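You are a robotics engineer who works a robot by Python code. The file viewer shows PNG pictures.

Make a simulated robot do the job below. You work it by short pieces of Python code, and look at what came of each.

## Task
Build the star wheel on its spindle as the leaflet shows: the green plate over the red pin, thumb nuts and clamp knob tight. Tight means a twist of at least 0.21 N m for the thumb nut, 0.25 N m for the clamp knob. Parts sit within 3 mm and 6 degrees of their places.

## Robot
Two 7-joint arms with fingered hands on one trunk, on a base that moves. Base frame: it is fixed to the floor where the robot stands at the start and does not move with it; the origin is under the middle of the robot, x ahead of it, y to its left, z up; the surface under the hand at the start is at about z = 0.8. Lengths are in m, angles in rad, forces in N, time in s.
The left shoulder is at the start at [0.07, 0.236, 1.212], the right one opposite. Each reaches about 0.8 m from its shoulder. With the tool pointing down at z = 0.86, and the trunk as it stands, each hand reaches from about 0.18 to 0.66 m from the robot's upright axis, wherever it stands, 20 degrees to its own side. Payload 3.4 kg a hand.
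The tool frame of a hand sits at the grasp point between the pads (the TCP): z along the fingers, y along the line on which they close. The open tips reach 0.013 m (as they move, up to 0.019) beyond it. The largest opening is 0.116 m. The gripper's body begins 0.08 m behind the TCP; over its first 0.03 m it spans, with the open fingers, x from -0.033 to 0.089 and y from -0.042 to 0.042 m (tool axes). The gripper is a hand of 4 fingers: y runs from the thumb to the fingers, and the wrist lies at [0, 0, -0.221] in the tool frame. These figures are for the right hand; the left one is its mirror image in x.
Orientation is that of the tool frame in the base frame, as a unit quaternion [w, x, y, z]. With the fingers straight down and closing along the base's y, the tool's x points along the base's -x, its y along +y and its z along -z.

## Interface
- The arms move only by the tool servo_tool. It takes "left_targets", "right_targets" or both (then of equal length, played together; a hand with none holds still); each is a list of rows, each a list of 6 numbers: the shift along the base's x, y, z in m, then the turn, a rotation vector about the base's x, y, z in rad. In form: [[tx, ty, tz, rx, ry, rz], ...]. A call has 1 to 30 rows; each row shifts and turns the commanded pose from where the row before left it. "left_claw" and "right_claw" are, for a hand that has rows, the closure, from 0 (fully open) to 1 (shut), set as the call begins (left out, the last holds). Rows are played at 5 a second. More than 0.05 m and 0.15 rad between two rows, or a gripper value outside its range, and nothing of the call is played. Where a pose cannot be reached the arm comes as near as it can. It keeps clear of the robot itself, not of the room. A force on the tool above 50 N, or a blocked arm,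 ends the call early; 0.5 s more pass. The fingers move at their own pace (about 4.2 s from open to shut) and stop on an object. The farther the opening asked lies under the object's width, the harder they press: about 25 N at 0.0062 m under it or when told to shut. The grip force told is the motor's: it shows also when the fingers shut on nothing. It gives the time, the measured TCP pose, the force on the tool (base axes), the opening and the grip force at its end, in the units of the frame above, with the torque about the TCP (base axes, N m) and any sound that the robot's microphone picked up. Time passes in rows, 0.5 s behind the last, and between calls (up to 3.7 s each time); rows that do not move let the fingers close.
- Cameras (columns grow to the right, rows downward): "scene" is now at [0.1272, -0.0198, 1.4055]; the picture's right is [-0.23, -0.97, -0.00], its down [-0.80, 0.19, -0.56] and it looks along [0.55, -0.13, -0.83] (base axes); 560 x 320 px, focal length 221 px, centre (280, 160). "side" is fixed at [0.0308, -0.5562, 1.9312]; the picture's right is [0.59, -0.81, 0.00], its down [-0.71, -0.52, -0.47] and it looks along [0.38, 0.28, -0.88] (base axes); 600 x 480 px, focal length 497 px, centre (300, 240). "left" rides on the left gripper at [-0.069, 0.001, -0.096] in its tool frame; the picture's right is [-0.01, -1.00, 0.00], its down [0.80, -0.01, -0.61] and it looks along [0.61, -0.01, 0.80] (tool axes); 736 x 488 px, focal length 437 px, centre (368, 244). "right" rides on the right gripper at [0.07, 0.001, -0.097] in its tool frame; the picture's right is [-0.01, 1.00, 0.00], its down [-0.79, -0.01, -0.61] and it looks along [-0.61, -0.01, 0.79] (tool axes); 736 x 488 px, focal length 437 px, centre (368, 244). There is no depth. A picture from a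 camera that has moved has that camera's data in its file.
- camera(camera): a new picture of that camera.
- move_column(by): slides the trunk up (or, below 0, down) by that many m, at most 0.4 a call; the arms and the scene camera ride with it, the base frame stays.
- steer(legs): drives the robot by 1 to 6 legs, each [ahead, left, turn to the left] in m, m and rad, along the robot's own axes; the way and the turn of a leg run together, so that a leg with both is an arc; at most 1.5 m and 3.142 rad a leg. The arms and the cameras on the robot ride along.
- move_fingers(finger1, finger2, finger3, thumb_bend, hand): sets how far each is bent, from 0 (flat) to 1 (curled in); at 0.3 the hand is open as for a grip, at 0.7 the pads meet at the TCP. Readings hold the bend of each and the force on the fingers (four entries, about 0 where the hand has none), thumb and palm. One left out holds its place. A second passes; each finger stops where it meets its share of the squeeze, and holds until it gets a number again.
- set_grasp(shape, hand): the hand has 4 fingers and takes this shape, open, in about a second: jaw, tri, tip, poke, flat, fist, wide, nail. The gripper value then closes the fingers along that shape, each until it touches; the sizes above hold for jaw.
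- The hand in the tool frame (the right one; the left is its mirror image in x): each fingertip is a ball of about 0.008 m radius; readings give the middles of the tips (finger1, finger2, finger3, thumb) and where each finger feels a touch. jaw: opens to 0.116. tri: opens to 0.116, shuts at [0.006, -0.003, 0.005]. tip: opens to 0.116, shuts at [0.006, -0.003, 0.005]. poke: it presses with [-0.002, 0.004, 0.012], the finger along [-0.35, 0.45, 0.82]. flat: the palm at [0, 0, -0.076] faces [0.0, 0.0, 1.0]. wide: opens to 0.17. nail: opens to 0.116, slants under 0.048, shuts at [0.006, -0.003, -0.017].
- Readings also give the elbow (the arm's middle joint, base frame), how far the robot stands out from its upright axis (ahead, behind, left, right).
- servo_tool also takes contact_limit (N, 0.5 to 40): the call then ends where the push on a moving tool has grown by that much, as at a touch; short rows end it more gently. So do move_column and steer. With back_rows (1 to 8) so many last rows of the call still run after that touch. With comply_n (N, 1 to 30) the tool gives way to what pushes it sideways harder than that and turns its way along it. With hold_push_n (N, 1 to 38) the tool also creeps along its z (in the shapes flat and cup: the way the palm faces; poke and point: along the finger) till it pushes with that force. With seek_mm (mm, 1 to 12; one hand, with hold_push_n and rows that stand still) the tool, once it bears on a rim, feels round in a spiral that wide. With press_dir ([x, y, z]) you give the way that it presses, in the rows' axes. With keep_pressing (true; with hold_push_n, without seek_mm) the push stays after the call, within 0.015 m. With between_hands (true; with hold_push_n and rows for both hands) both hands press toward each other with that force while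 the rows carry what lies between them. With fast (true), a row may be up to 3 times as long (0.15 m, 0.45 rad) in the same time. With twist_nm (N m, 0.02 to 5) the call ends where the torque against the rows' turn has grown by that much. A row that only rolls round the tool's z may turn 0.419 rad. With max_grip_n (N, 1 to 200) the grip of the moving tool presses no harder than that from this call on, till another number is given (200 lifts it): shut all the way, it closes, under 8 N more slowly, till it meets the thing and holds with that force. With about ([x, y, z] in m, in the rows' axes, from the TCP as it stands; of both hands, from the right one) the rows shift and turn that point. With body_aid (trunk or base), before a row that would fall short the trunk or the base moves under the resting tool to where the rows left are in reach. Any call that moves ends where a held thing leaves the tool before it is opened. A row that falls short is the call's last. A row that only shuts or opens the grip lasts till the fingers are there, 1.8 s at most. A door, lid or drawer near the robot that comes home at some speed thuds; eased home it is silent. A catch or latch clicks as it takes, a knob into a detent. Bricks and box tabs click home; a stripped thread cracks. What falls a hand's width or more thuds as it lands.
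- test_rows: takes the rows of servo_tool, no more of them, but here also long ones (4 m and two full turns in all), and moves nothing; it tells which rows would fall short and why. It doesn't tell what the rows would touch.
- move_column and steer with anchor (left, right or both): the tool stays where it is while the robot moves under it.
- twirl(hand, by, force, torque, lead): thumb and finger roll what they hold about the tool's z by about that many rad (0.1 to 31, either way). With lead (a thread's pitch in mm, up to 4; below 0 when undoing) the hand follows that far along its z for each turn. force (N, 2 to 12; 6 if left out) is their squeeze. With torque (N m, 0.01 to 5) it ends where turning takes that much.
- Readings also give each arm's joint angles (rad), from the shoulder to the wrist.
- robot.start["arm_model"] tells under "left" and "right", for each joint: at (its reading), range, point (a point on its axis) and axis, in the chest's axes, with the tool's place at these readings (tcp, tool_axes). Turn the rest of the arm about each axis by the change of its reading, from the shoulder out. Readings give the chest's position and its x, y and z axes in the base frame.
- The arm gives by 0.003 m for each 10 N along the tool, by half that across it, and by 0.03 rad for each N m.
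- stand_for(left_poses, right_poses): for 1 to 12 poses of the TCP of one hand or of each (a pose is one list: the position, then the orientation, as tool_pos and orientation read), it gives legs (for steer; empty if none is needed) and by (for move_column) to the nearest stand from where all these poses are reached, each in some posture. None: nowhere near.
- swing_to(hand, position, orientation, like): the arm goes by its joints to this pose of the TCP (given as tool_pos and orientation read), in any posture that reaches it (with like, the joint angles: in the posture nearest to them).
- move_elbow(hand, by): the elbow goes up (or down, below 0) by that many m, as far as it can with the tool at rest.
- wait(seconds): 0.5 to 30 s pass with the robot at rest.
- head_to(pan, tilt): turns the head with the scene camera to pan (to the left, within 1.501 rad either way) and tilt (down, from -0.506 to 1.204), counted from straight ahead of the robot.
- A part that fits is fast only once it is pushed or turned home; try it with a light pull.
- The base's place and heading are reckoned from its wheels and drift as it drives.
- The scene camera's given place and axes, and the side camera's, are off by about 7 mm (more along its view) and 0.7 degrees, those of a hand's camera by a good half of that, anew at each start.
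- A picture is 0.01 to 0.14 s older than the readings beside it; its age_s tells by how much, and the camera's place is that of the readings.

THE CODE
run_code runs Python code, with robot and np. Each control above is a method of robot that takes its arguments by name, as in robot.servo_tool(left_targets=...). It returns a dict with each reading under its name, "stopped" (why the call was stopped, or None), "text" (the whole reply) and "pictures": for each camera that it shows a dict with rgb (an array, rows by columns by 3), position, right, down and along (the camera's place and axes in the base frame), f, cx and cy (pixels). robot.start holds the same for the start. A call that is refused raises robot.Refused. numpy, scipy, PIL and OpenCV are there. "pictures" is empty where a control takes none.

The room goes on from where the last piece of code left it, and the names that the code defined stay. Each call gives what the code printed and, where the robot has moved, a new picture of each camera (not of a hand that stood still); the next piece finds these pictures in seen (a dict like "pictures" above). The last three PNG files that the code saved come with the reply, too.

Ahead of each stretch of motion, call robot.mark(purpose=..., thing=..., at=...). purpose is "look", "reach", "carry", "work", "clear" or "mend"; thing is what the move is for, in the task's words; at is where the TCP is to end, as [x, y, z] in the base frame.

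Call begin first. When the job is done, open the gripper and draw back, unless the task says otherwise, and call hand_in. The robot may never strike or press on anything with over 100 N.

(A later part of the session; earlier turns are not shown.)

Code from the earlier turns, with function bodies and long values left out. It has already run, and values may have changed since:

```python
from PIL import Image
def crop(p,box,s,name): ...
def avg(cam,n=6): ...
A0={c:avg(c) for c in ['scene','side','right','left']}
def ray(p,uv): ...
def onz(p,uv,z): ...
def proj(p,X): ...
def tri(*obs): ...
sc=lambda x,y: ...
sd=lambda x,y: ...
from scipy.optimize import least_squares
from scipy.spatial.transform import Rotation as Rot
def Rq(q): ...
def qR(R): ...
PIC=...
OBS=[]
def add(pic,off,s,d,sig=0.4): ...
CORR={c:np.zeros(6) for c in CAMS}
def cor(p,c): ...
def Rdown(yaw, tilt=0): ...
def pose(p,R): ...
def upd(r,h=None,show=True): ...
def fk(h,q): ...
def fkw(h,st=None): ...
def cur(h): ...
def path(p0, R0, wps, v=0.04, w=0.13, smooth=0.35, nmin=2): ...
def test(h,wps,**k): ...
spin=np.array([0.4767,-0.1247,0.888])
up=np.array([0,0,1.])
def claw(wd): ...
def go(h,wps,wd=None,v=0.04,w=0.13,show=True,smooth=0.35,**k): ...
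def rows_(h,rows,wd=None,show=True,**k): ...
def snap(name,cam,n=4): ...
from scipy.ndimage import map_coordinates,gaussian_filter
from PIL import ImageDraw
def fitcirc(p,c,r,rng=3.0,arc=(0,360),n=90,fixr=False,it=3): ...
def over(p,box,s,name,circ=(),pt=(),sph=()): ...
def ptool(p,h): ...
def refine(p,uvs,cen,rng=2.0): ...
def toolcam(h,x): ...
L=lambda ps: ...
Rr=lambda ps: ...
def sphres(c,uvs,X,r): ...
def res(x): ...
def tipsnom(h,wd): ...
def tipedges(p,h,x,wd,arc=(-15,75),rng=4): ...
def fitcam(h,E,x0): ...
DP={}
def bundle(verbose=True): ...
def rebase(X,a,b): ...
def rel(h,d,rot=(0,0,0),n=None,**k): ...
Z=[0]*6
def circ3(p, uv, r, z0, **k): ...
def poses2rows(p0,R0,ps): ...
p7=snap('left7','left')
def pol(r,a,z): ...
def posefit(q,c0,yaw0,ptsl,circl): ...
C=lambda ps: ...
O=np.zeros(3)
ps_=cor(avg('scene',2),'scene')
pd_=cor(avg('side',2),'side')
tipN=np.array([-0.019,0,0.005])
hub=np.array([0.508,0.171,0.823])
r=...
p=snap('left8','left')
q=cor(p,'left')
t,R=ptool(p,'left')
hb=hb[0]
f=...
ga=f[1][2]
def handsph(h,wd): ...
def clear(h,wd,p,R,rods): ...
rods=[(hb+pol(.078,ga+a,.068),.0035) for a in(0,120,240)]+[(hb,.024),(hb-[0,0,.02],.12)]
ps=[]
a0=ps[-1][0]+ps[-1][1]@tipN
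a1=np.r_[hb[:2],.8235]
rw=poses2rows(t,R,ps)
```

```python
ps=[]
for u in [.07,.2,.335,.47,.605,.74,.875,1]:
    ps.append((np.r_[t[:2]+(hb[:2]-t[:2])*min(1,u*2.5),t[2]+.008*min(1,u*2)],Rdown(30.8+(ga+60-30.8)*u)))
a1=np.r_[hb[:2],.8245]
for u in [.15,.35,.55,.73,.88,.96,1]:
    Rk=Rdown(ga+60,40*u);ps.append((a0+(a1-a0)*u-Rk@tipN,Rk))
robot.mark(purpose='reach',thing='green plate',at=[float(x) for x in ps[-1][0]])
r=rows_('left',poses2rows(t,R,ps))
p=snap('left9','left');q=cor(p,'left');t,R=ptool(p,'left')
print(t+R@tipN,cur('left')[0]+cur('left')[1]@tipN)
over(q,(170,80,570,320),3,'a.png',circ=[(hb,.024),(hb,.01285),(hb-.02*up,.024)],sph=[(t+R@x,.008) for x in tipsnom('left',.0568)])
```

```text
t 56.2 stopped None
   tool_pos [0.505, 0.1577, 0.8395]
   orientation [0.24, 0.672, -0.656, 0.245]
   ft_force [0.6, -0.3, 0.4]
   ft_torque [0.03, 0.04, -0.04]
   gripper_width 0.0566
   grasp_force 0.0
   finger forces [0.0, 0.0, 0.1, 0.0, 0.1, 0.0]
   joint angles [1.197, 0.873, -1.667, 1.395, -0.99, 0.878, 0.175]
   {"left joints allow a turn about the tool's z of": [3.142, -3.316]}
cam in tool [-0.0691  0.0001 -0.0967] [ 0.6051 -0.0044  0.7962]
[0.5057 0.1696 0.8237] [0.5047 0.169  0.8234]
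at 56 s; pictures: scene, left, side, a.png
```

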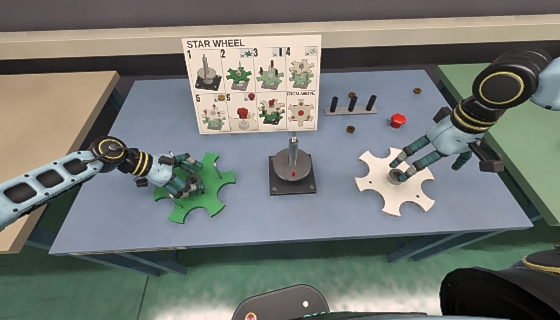

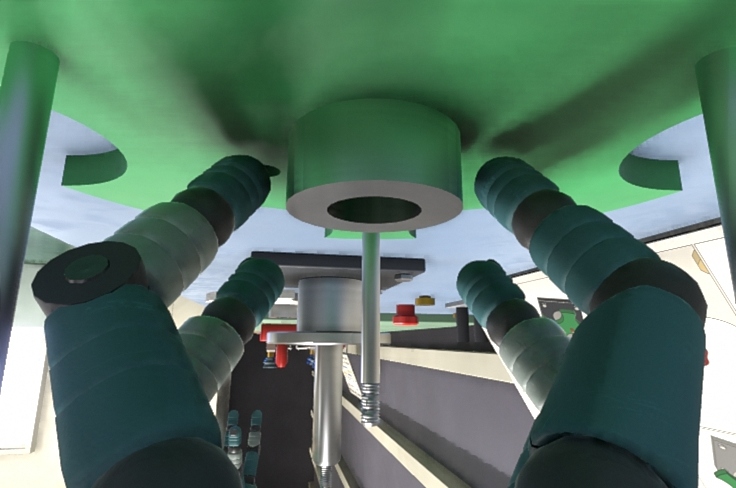

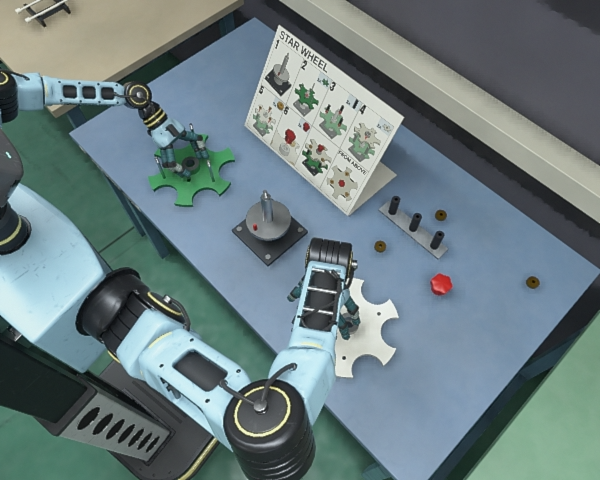

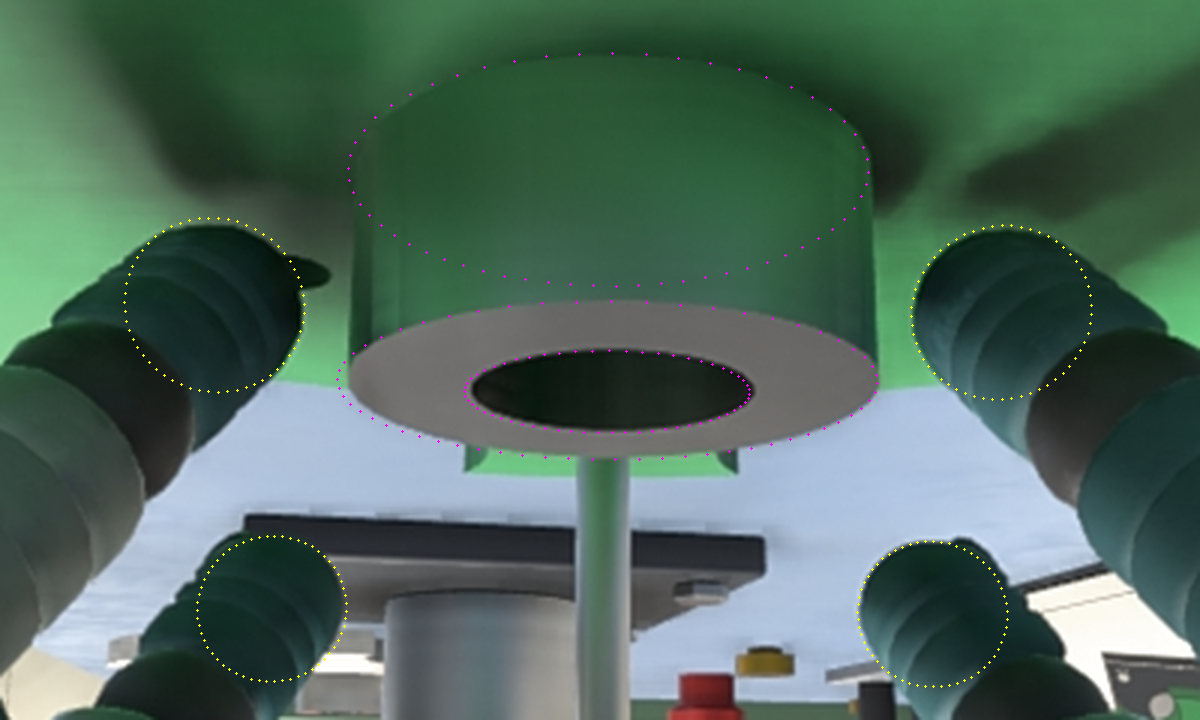

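```python
crop(p,(240,240,480,488),4.5,'a.png')
r=rows_('left',[[.0005,0,-.0003,0,0,0]]+[Z]*7,wd=0.032)
print(r['left_fingertips'])
```

```text
t 58.6 stopped None
   tool_pos [0.5045, 0.1583, 0.8398]
   orientation [0.24, 0.672, -0.656, 0.245]
   ft_force [0.9, 0.3, 1.0]
   ft_torque [0.04, -0.04, 0.04]
   gripper_width 0.0337
   grasp_force 8.4
   finger forces [9.4, 0.0, 0.0, 0.1, 10.8, 0.0]
   joint angles [1.197, 0.871, -1.667, 1.391, -0.99, 0.878, 0.175]
   {'left_mean force': [1.12, -0.25, 0.74], 'left_touch': [[-0.0184, 0.0234, 0.0038], None, None, [-0.0178, -0.0215, 0.0051]], 'right_mean force': [0.01, 0.02, -0.02], "left joints allow a turn about the tool's z of": [3.142, -3.316]}
[[-0.0194, 0.028, 0.0046], [0.0185, 0.0121, 0.0016], [0.0191, -0.0119, 0.0014], [-0.0182, -0.0271, 0.0057]]
at 59 s; pictures: scene, left, side, a.png
```

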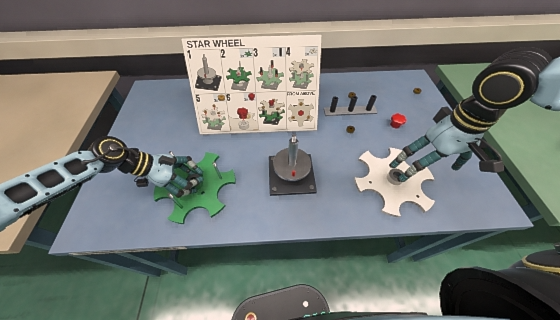

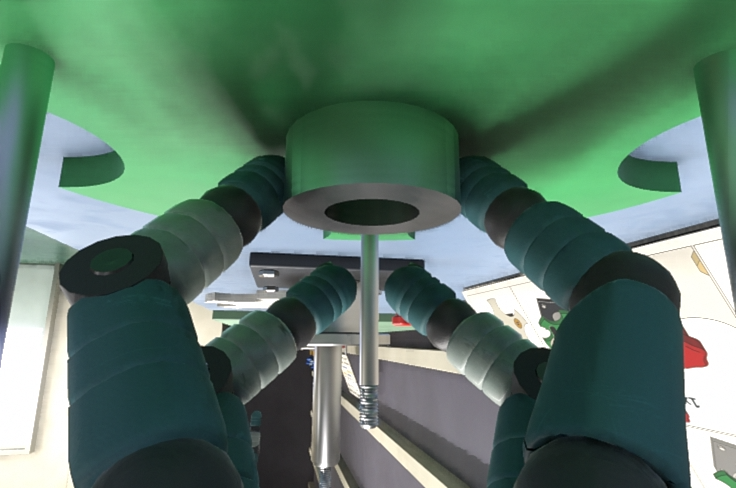

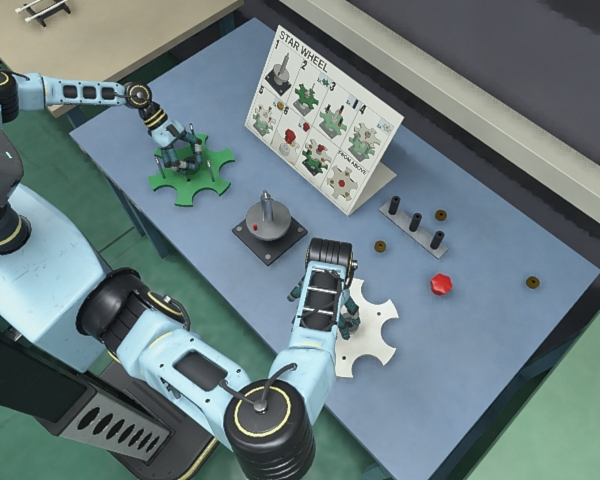

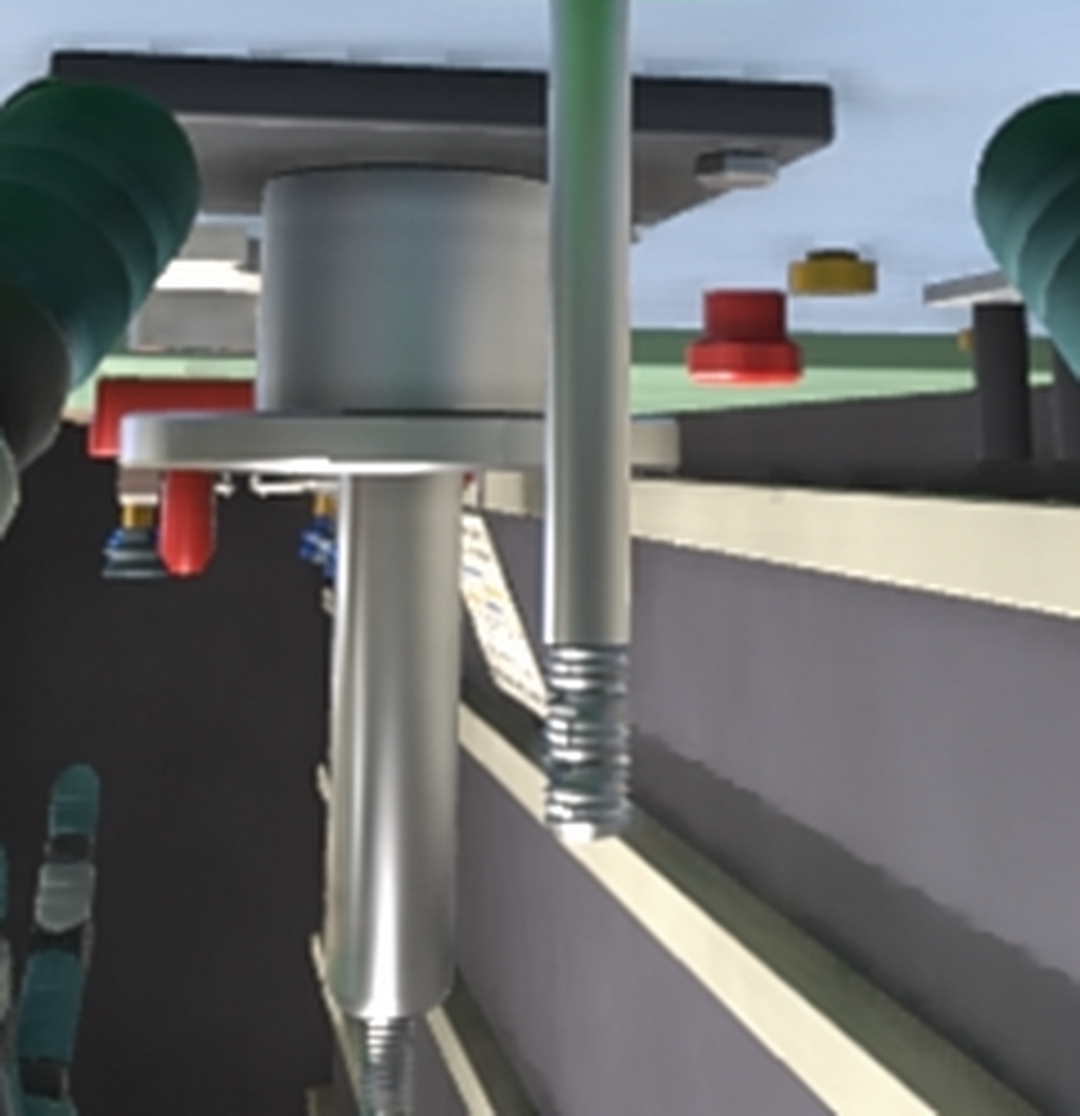

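```python
r=rows_('left',[Z]*4,wd=0.0)
print(r['left_fingertips'])
r=upd(robot.move_fingers(finger2=0.56,finger3=0.56,hand='left'),'left')
print(r['left_fingertips'])
pG=snap('left10','left')
```

```text
t 59.6 stopped None
   tool_pos [0.5045, 0.1584, 0.8395]
   orientation [0.24, 0.673, -0.656, 0.244]
   ft_force [2.1, 0.2, -0.1]
   ft_torque [-0.01, 0.1, 0.05]
   gripper_width 0.032
   grasp_force 25.3
   finger forces [25.7, 0.1, 0.1, 0.1, 27.0, 0.1]
   joint angles [1.196, 0.869, -1.667, 1.391, -0.99, 0.878, 0.175]
   {'left_mean force': [1.55, -0.17, 0.8], 'left_touch': [[-0.0193, 0.0229, 0.0038], None, None, [-0.0179, -0.022, 0.0035]], 'right_mean force': [0.11, 0.16, -0.11], "left joints allow a turn about the tool's z of": [3.142, -3.316]}
[[-0.0194, 0.028, 0.0046], [0.0193, 0.0058, -0.0012], [0.0189, -0.0056, -0.0021], [-0.0187, -0.0268, 0.0037]]
t 60.5 stopped None
   tool_pos [0.5043, 0.1584, 0.8396]
   orientation [0.24, 0.673, -0.655, 0.244]
   ft_force [1.1, 0.1, 0.5]
   ft_torque [0.05, 0.09, 0.09]
   gripper_width 0.0387
   grasp_force 24.8
   finger forces [24.6, 0.1, 0.1, 0.0, 25.0, 0.0]
   joint angles [1.196, 0.869, -1.667, 1.391, -0.99, 0.878, 0.176]
   {'left_mean force': [0.95, 0.06, 0.02], 'left_touch': [[-0.0193, 0.0221, 0.0037], None, None, [-0.0183, -0.0219, 0.0049]], 'right_mean force': [0.31, -0.1, -0.09]}
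[[-0.0194, 0.028, 0.0046], [0.0191, 0.0276, 0.0053], [0.019, -0.0257, 0.0043], [-0.0187, -0.0268, 0.0037]]
cam in tool [-0.068  -0.0013 -0.0962] [ 0.6052 -0.0037  0.7961]
at 61 s; pictures: scene, left, side
```

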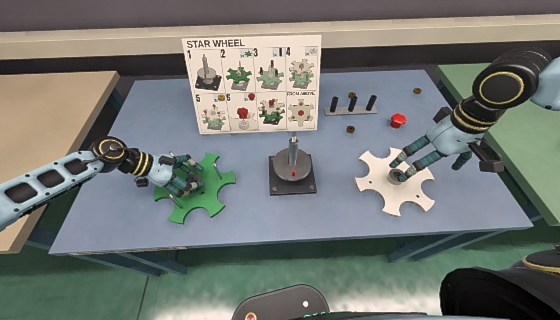

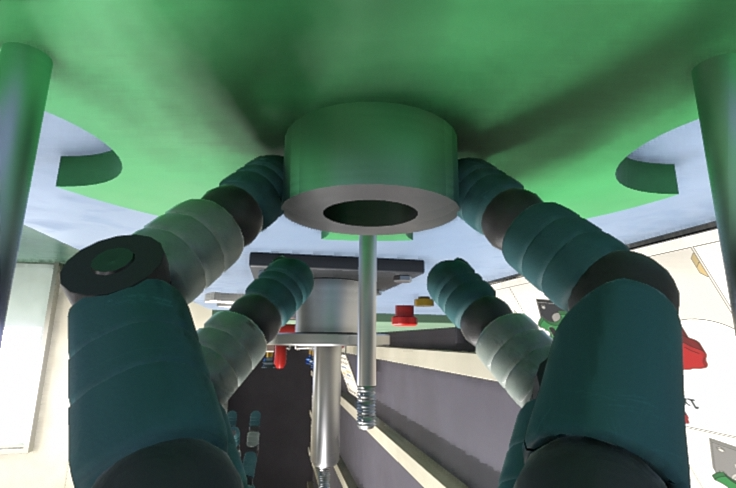

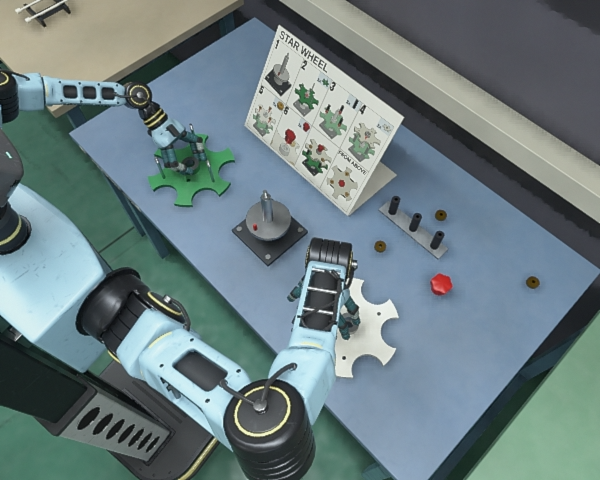

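```python
robot.mark(purpose='carry',thing='green plate',at=[0.471,-0.133,0.903])
r=rows_('left',[[0,0,d,0,0,0] for d in (.004,.008,.010,.008)]+[Z,Z])
print(r['left_fingertips'])
p=snap('left11','left')
Image.fromarray((0.5*p['rgb']+0.5*pG['rgb']).astype(np.uint8)).resize((1472,976),Image.LANCZOS).save('a.png')
```

```text
t 62.0 stopped None
   tool_pos [0.5077, 0.1582, 0.8698]
   orientation [0.24, 0.672, -0.656, 0.245]
   ft_force [-0.8, -0.1, -6.7]
   ft_torque [-0.07, -0.04, -0.04]
   gripper_width 0.0394
   grasp_force 23.4
   finger forces [23.6, 0.1, 0.1, 0.0, 23.6, 0.1]
   joint angles [1.253, 0.911, -1.658, 1.459, -1.005, 0.913, 0.237]
   {'left_mean force': [-0.38, -0.17, -6.41], 'left_touch': [[-0.0195, 0.023, 0.004], None, None, [-0.018, -0.0219, 0.0056]], 'right_mean force': [-0.1, 0.4, -0.05], "left joints allow a turn about the tool's z of": [3.316, -3.142]}
[[-0.0194, 0.028, 0.0046], [0.0191, 0.0276, 0.0053], [0.0194, -0.028, 0.0048], [-0.019, -0.0256, 0.0035]]
cam in tool [-0.0681 -0.0013 -0.0972] [ 0.6058 -0.0043  0.7956]
at 62 s; pictures: scene, left, side, a.png
```

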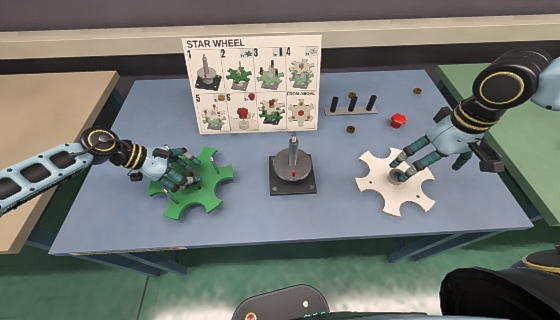

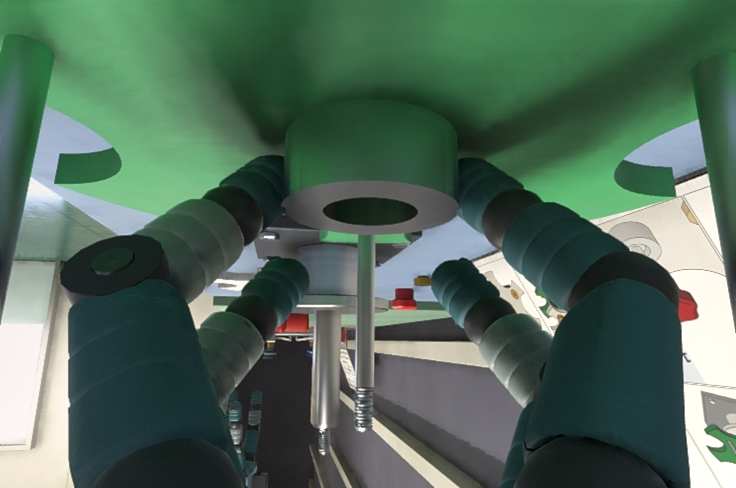

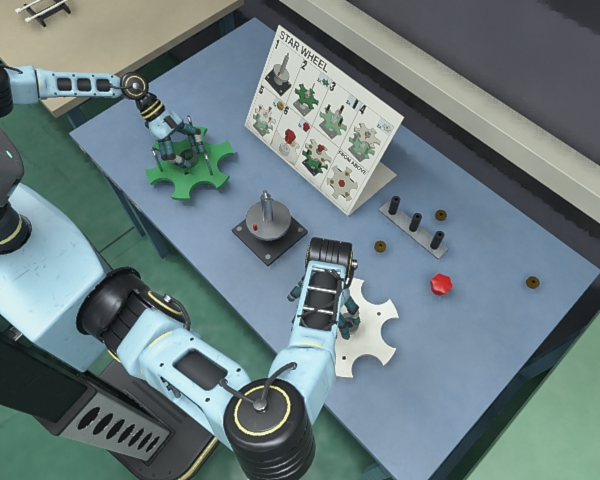

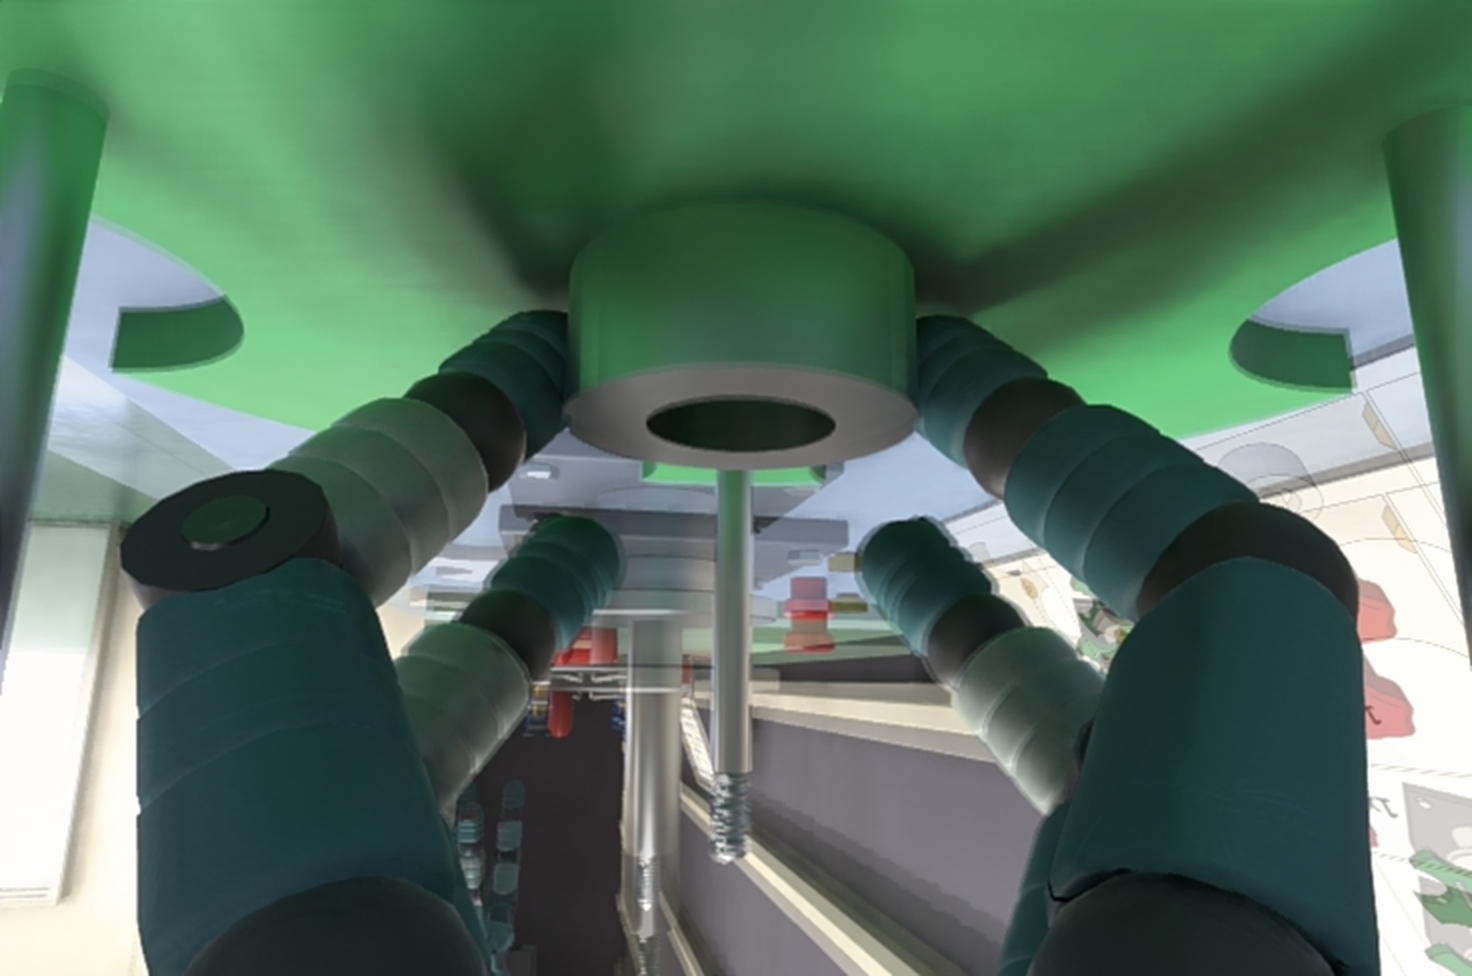

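```python
def tiles(p,cs,half=20,s=10,name='a.png',cols=3):
    ims=[]
    for c in cs:
        pp=p
        if len(c)==3: pp=c[2]
        x,y=int(round(c[0])),int(round(c[1]))
        im=Image.fromarray(pp['rgb']).crop((x-half,y-half,x+half,y+half)).resize((2*half*s,2*half*s),Image.BICUBIC);d=ImageDraw.Draw(im)
        for k in range(-half,half+1):
            if (x+k)%5==0: d.line([(k+half)*s,0,(k+half)*s,8],fill=(255,255,0))
            if (x+k)%10==0: d.text(((k+half)*s+2,8),str(x+k),fill=(255,255,0))
            if (y+k)%5==0: d.line([0,(k+half)*s,8,(k+half)*s],fill=(255,255,0))
            if (y+k)%10==0: d.text((10,(k+half)*s-5),str(y+k),fill=(255,255,0))
        cx,cy=(c[0]-x+half)*s,(c[1]-y+half)*s
        d.line([cx-5,cy,cx+5,cy],fill=(255,0,0));d.line([cx,cy-5,cx,cy+5],fill=(255,0,0))
        ims.append(np.array(im))
    while len(ims)%cols: ims.append(ims[0]*0)
    Image.fromarray(np.vstack([np.hstack(ims[i:i+cols]) for i in range(0,len(ims),cols)])).save(name)
p9=PIC['left9'][1]
tiles(p,[(323,455),(364,431),(55,183),(676,196),(320,242),(412,243),(281,367,p9),(282,344,p9),(327,466,p9)])
```

```text
at 62 s; pictures: a.png
```

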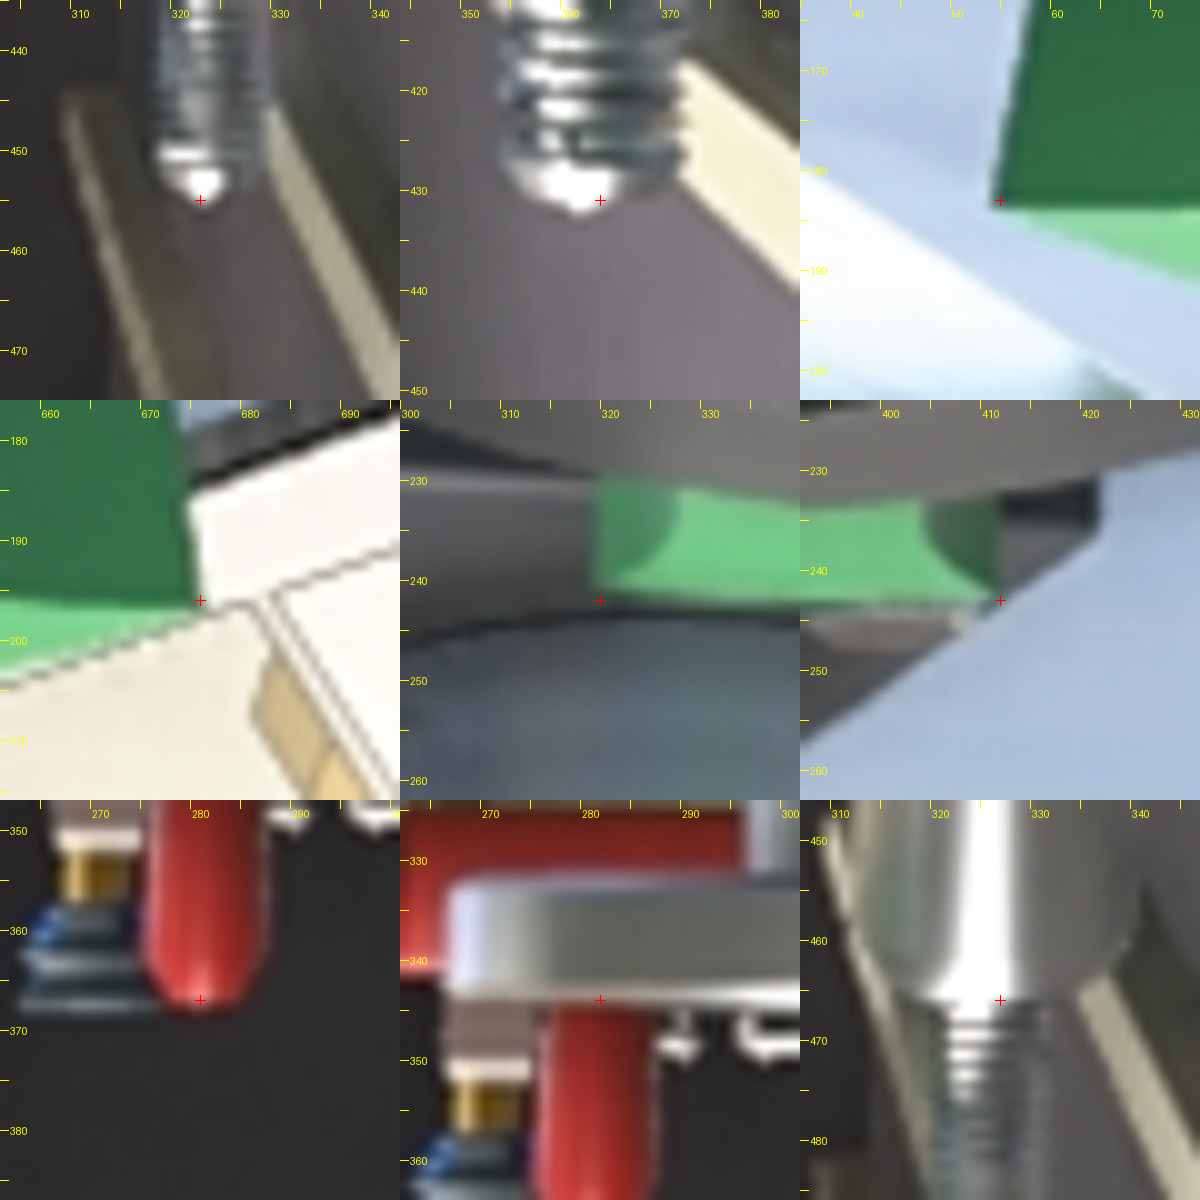

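```python
add('left11',(0,0),1,dict(spintop=(323.8,454.6)),0.7)
add('left9',(0,0),1,dict(pintop=(281,367.5),pinbot=(281.9,344.8)),0.7)
W=bundle()
for k in ['pintop','pinbot','spintop']: print(k,W[k])
d=W['pintop']-W['spintop'];print(np.hypot(d[0],d[1]),np.degrees(np.arctan2(d[1],d[0])))
def modelpts(q,c,R,els):
    X=[];N=[]
    for e in els:
        if e[0]=='c':
            _,cc,rad,a0_,a1_,n=e;a=np.radians(np.linspace(a0_,a1_,n));u=np.stack([np.cos(a),np.sin(a),0*a],1)
            X.append(c+(cc+rad*u)@R.T);N.append(np.cross(up,u)@R.T)
        else:
            _,cc,rad,z0,z1,n,sides=e;ax=R[:,2];b=c+R@cc;v=q['position']-b;v-=ax*(v@ax);D=np.linalg.norm(v);v/=D;w_=np.cross(ax,v)
            for sg in sides:
                X.append(b+rad*(v*rad/D+sg*w_*np.sqrt(1-(rad/D)**2))+np.outer(np.linspace(z0,z1,n),ax));N.append(np.tile(ax,(n,1)))
    return np.concatenate(X),np.concatenate(N)
def Rof(x): return Rot.from_rotvec([x[3],x[4],0]).as_matrix()@Rot.from_euler('z',x[5]).as_matrix()
def edgefit(q,x0,els,free=(0,1,2,3,4,5),rngs=(6,3,2,1.5),name=None,box=None,s=2):
    img=gaussian_filter(np.sqrt(q['rgb'].astype(float)+8),(0.7,0.7,0));x=np.array(x0,float);free=list(free);Hh,Ww=img.shape[:2]
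    for rng in rngs:
        X,Tn=modelpts(q,x[:3],Rof(x),els);uv=proj(q,X);tt=proj(q,X+1e-4*Tn)-uv;tt/=np.linalg.norm(tt,axis=1)[:,None];nn=tt[:,::-1]*[1,-1]
        ts=np.arange(-rng,rng+.01,.1);qq=uv[:,None]+nn[:,None]*ts[None,:,None]
        v=np.stack([map_coordinates(img[...,ch],[qq[...,1]-.5,qq[...,0]-.5],order=3,mode='nearest') for ch in range(3)],-1)
        g=np.linalg.norm(np.gradient(v,axis=1),axis=2);j=g.argmax(1);e=qq[np.arange(len(uv)),j]
        ok=(j>0)&(j<len(ts)-1)&(uv[:,0]>2)&(uv[:,0]<Ww-2)&(uv[:,1]>2)&(uv[:,1]<Hh-2)&(g.max(1)>.012)
        def res(y):
            z=x.copy();z[free]=y;return ((proj(q,modelpts(q,z[:3],Rof(z),els)[0])-e)*nn).sum(1)[ok]
        so=least_squares(res,x[free],loss='cauchy',f_scale=max(.4,rng/4),x_scale=np.array([.001]*3+[.01]*3)[free]);x[free]=so.x
    if name:
        box=box or (0,0,Ww,Hh);im=Image.fromarray(q['rgb']).crop(box);im=im.resize((int(im.width*s),int(im.height*s)),Image.LANCZOS);dd=ImageDraw.Draw(im)
        for u in (proj(q,modelpts(q,x[:3],Rof(x),els)[0])-box[:2])*s: dd.ellipse([u[0]-1,u[1]-1,u[0]+1,u[1]+1],fill=(255,0,255))
        im.save(name)
    return x,(round(float(np.median(np.abs(so.fun))),2),int(ok.sum()),len(ok))
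GEL=[('c',O,.01285,0,355,50),('c',O,.024,0,355,70),('l',O,.024,-.018,-.003,6,(1,-1)),
     ('l',pol(.078,240,0),.004,-.008,.045,20,(1,-1)),('l',pol(.078,0,0),.004,-.018,.03,20,(1,-1)),('l',pol(.078,120,0),.004,-.018,.03,20,(1,-1)),
     ('l',pol(.1195,168,0),0,-.027,-.021,5,(1,)),('l',pol(.1195,312,0),0,-.027,-.021,5,(1,))]
q=cor(p,'left');t,R=ptool(p,'left')
x,e=edgefit(q,np.r_[t+R@tipN+.008*up,0,0,np.radians(31.5)],GEL,rngs=(10,6,3,2,1.5),name='a.png');print(x[:3],np.degrees(x[3:]),e,R.T@(x[:3]-t))
```

```text
scene [-0.0061 -0.0069  0.004   0.001  -0.0105 -0.0009]
side [-0.0026  0.0027  0.0027 -0.001  -0.0019  0.0013]
right [-0.0018 -0.0016 -0.0009 -0.0017 -0.0013  0.0013]
left [-0.0008 -0.0049 -0.0112 -0.0031  0.0016  0.0007]
rms 0.39632542305560015
pintop [ 0.4373 -0.1168  0.8904]
pinbot [ 0.4373 -0.1168  0.8706]
spintop [ 0.4784 -0.1241  0.994 ]
0.0417650038963598 169.9183260357686
[0.5091 0.1701 0.8639] [-0.7313 -0.5107 30.8577] (0.15, 205, 262) [-0.0137  0.0007 -0.002 ]
at 62 s; pictures: a.png
```

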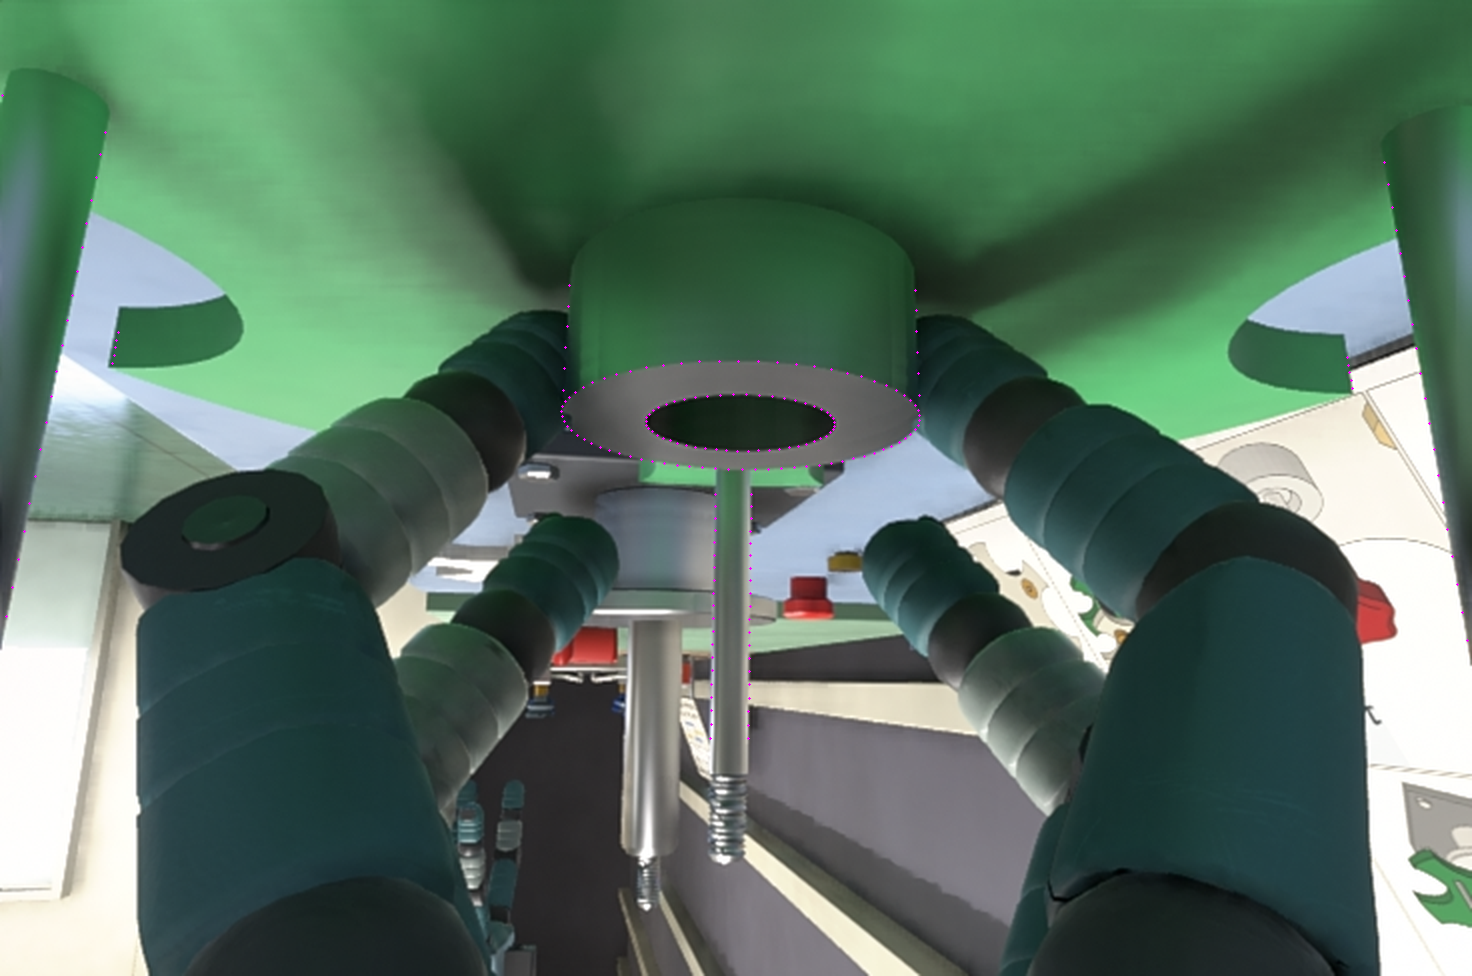

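```python
SP=np.array([0.4784,-0.1241,0.]);YAW=-10.1
def tool_for(t,R,x,pos,yaw):
    Ro=Rof(x);Rt=Rot.from_euler('z',yaw,degrees=True).as_matrix();D=Rt@Ro.T
    return np.array(pos)+D@(t-x[:3]),D@R
def gofrom(h,t,R,wps,wd=None,v=0.04,w=0.13,smooth=0.35,tail=0,**k):
    rows=path(t,R,wps,v=v,w=w,smooth=smooth)+[Z]*tail
    return rows_(h,rows,wd=wd,**k)
wps=[tool_for(t,R,x,(0.499,0.06,1.045),14),tool_for(t,R,x,SP+1.036*up,YAW)]
rw=path(t,R,wps,v=.032);print(len(rw),robot.test_rows(left_targets=rw)['text'])
r=rows_('left',rw)
p=snap('left12','left');q=cor(p,'left');t2,R2=ptool(p,'left')
def carry_x(x,t,R,t2,R2):
    Rn=R2@R.T@Rof(x);yaw=np.arctan2(Rn[1,0],Rn[0,0]);rv=Rot.from_matrix(Rn@Rot.from_euler('z',-yaw).as_matrix()).as_rotvec()
    return np.r_[t2+R2@R.T@(x[:3]-t),rv[:2],yaw]
x,e=edgefit(q,carry_x(x,t,R,t2,R2),GEL);t,R=t2,R2;print(x[:3],np.degrees(x[3:]),e,R.T@(x[:3]-t),t,wps[-1][0],fkw('left')[0])
```

```text
14 every row is in reach
left fingertips at the last pose, as now bent (base frame): [[0.453, -0.106, 1.026], [0.435, -0.129, 1.05], [0.478, -0.165, 1.049], [0.495, -0.14, 1.026]]
t 65.8 stopped None
   tool_pos [0.4675, -0.1345, 1.0389]
   orientation [-0.307, -0.403, 0.851, -0.139]
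   ft_force [-0.5, 0.7, -6.1]
   ft_torque [-0.1, 0.04, -0.02]
   gripper_width 0.0391
   grasp_force 23.3
   finger forces [23.5, 0.0, 0.0, 0.0, 23.5, 0.0]
   joint angles [1.571, -0.052, -1.562, 0.84, -0.899, 1.454, 0.164]
   {'left_touch': [[-0.0194, 0.0231, 0.0042], None, None, [-0.0179, -0.0212, 0.0043]], "left joints allow a turn about the tool's z of": [3.142, -2.967]}
cam in tool [-0.0692  0.0003 -0.0978] [ 0.6071 -0.0069  0.7946]
[ 0.4761 -0.1246  1.0331] [  0.1407  -0.103  -10.0248] (0.25, 208, 262) [-0.0136  0.0007 -0.0019] [ 0.4692 -0.1342  1.0403] [ 0.4714 -0.1337  1.0432] [ 0.4651 -0.1332  1.0399]
at 66 s; pictures: scene, left, side
```

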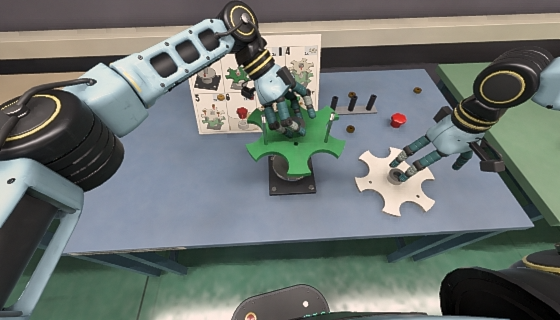

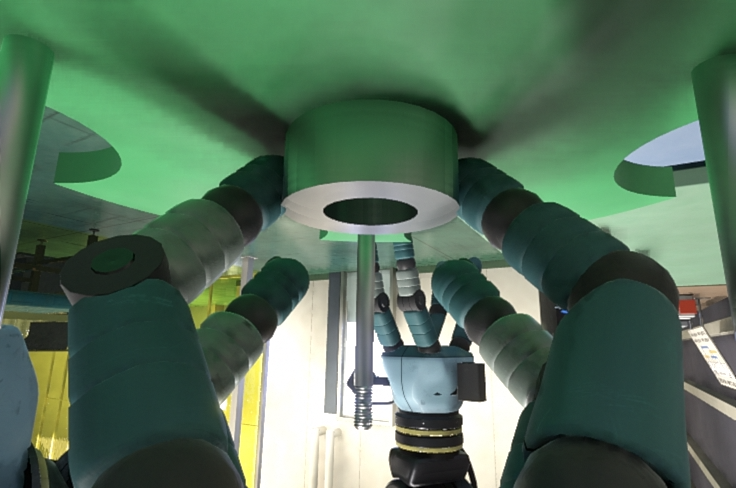

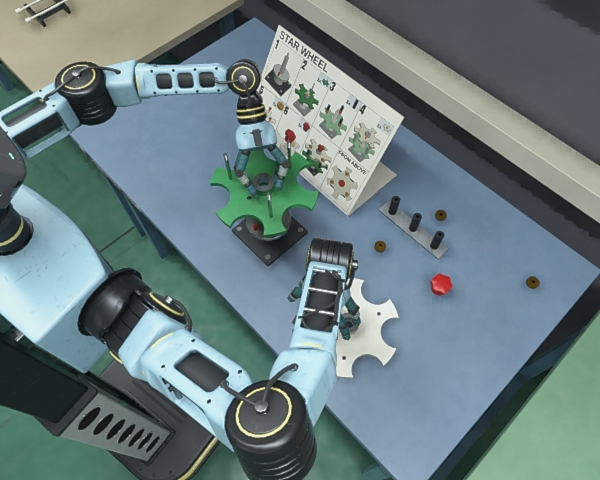

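```python
q1=cor(PIC['left1'][1],CORR['left']+DP['left1'])
for a in [30,-30,-90,-150]:
    c=W['hubtop']+pol(.108,30.7+a,-.0197);f=fitcirc(q1,c,.037,rng=5,arc=(30.7+a+100,30.7+a+260));print(np.linalg.norm((f[0]-W['hubtop'])[:2]),f[1:])
def outline(z,rc,rp): return [('c',pol(rc,a,z),rp,a+100,a+260,14) for a in range(30,360,60)]+[('c',np.array([0,0,z]),.1195,a-10,a+10,7) for a in range(0,360,60)]
rc=np.linalg.norm((f[0]-W['hubtop'])[:2]);rp=f[1]
GO=outline(-.02,rc,rp)+[('c',pol(.0418,180,-.02),.0055,0,340,12)]
for cam,nm,box in[('side','a.png',(200,135,330,245)),('scene','b.png',(235,90,355,185))]:
    q0=cor(A0[cam],cam);x0,e0=edgefit(q0,np.r_[W['hubtop'],0,0,np.radians(30.7)],GO,free=(0,1,5),rngs=(2,1.5,1.2))
    qs=cor(avg(cam,4),cam);xs,e=edgefit(qs,x,GO,free=(0,1,5),rngs=(2,1.5,1.2),name=nm,box=box,s=7)
    print(cam,'start bias',x0[:2]-W['hubtop'][:2],'now',xs[:3],np.degrees(xs[5]),e,'spintop seen',onz(q0,[o[2] for o in OBS if o[0]==cam+'0' and o[1]=='spintop'][0],.994))
```

```text
0.11154487897090093 (0.03682, 8e-05)
0.11162443017045054 (0.03675, 8e-05)
0.11201531121890718 (0.03675, 7e-05)
0.11243620849767061 (0.03707, 7e-05)
side start bias [-0.0005 -0.0005] now [ 0.4759 -0.1243  1.0331] -10.297976143452896 (0.11, 116, 138) spintop seen [ 0.4786 -0.1238  0.994 ]
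scene start bias [-0.      0.0001] now [ 0.4748 -0.1247  1.0331] -10.148181749056677 (0.21, 118, 138) spintop seen [ 0.4774 -0.1244  0.994 ]
at 66 s; pictures: a.png, b.png
```

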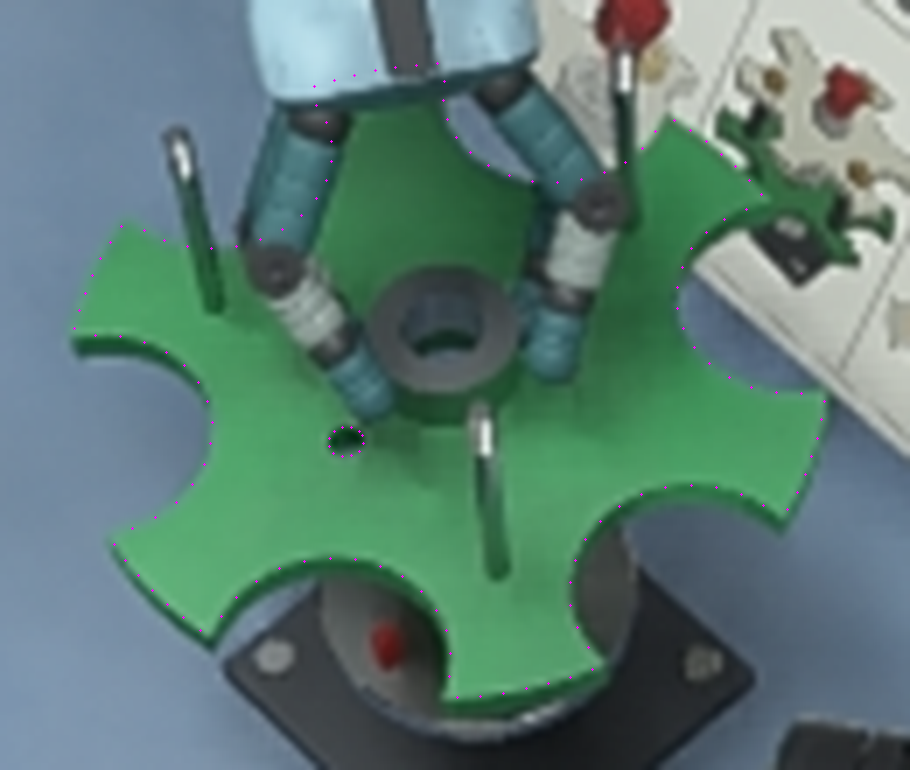

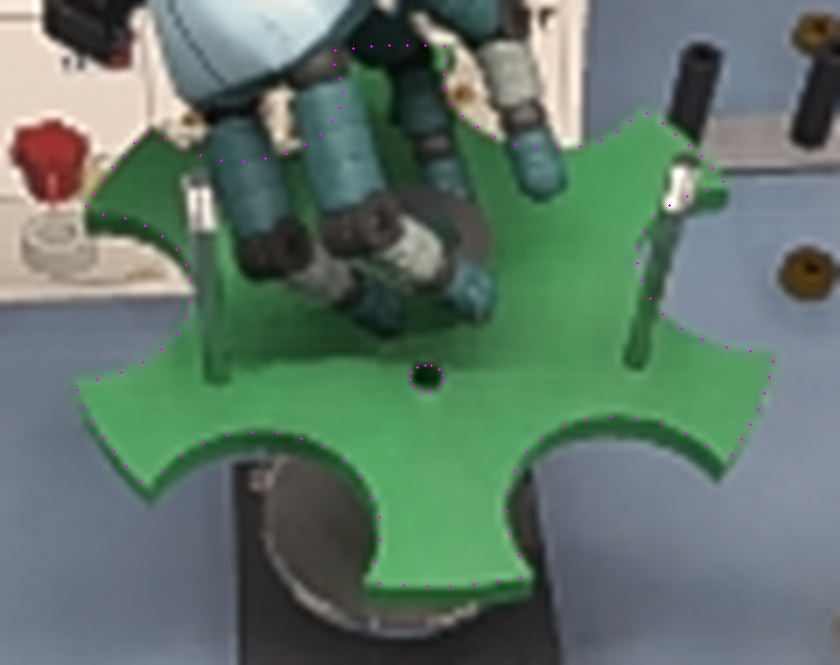

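```python
r=rows_('left',[[.0025,.0004,-.01,0,0,0]]+[[0,0,-.011,0,0,0]]*4,contact_limit=8)
def look_g(nm):
    global x,t,R,p,q
    p=snap(nm,'left');q=cor(p,'left');t2,R2=ptool(p,'left')
    x,e=edgefit(q,carry_x(x,t,R,t2,R2),GEL);t,R=t2,R2;print(x[:3],np.degrees(x[3:]),e,R.T@(x[:3]-t))
look_g('left13')
```

```text
t 68.5 stopped None
   tool_pos [0.4691, -0.133, 0.9872]
   orientation [-0.307, -0.403, 0.851, -0.139]
   ft_force [0.0, 0.2, -6.5]
   ft_torque [-0.05, 0.05, 0.0]
   gripper_width 0.0391
   grasp_force 23.4
   finger forces [23.6, 0.0, 0.0, 0.1, 23.5, 0.0]
   joint angles [1.48, -0.072, -1.597, 0.791, -0.934, 1.405, 0.091]
   {'left_touch': [[-0.0192, 0.0227, 0.0041], None, None, [-0.0186, -0.0216, 0.0058]], "left joints allow a turn about the tool's z of": [3.142, -3.142]}
cam in tool [-0.0703 -0.0013 -0.0976] [ 0.6076 -0.0056  0.7943]
[ 0.4793 -0.1236  0.9806] [ -0.0319   0.0028 -10.1782] (0.29, 207, 262) [-0.0137  0.0006 -0.0019]
at 69 s; pictures: scene, left, side
```

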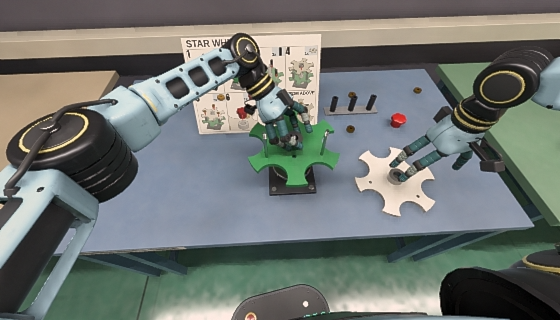

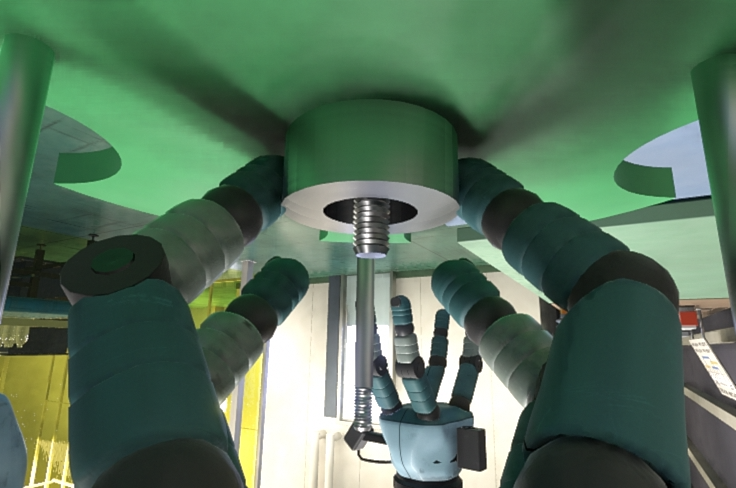

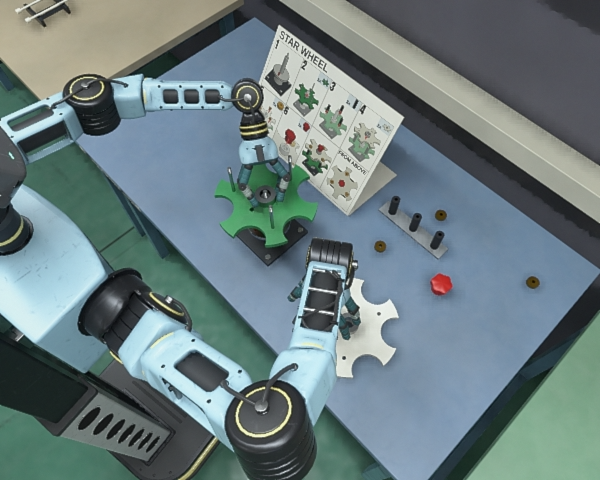

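```python
r=rows_('left',[[0,0,-.014,0,0,0]]*4+[[0,0,-.005,0,0,0]]*4+[[0,0,-.002,0,0,0]]*6,contact_limit=9)
look_g('left14')
```

```text
t 73.1 stopped stopped in row 13 (left hand): the force on the tool changed by as much as was asked; the commanded pose now lies on the row's line, as far along as the tool got
   tool_pos [0.4709, -0.133, 0.9094]
   orientation [-0.306, -0.405, 0.85, -0.139]
   ft_force [-1.2, -3.0, -3.0]
   ft_torque [-0.03, 0.02, 0.05]
   gripper_width 0.0391
   grasp_force 24.5
   finger forces [24.2, 0.1, 0.1, 0.0, 25.1, 0.0]
   joint angles [1.337, -0.155, -1.639, 0.607, -0.976, 1.358, -0.056]
   {'left_touch': [[-0.0191, 0.0227, 0.0043], None, None, [-0.0178, -0.0225, 0.0054]], "left joints allow a turn about the tool's z of": [2.967, -3.142], 'stopped in row 13 (left hand)': "the force on the tool changed by as much as was asked; the commanded pose now lies on the row's line, as far along as the tool got"}
cam in tool [-0.0696 -0.0007 -0.0975] [ 0.6067 -0.0051  0.7949]
[ 0.4801 -0.1239  0.9034] [ 0.1869 -0.0612 -9.725 ] (0.17, 144, 262) [-0.0132  0.0004 -0.002 ]
at 73 s; pictures: scene, left, side
```

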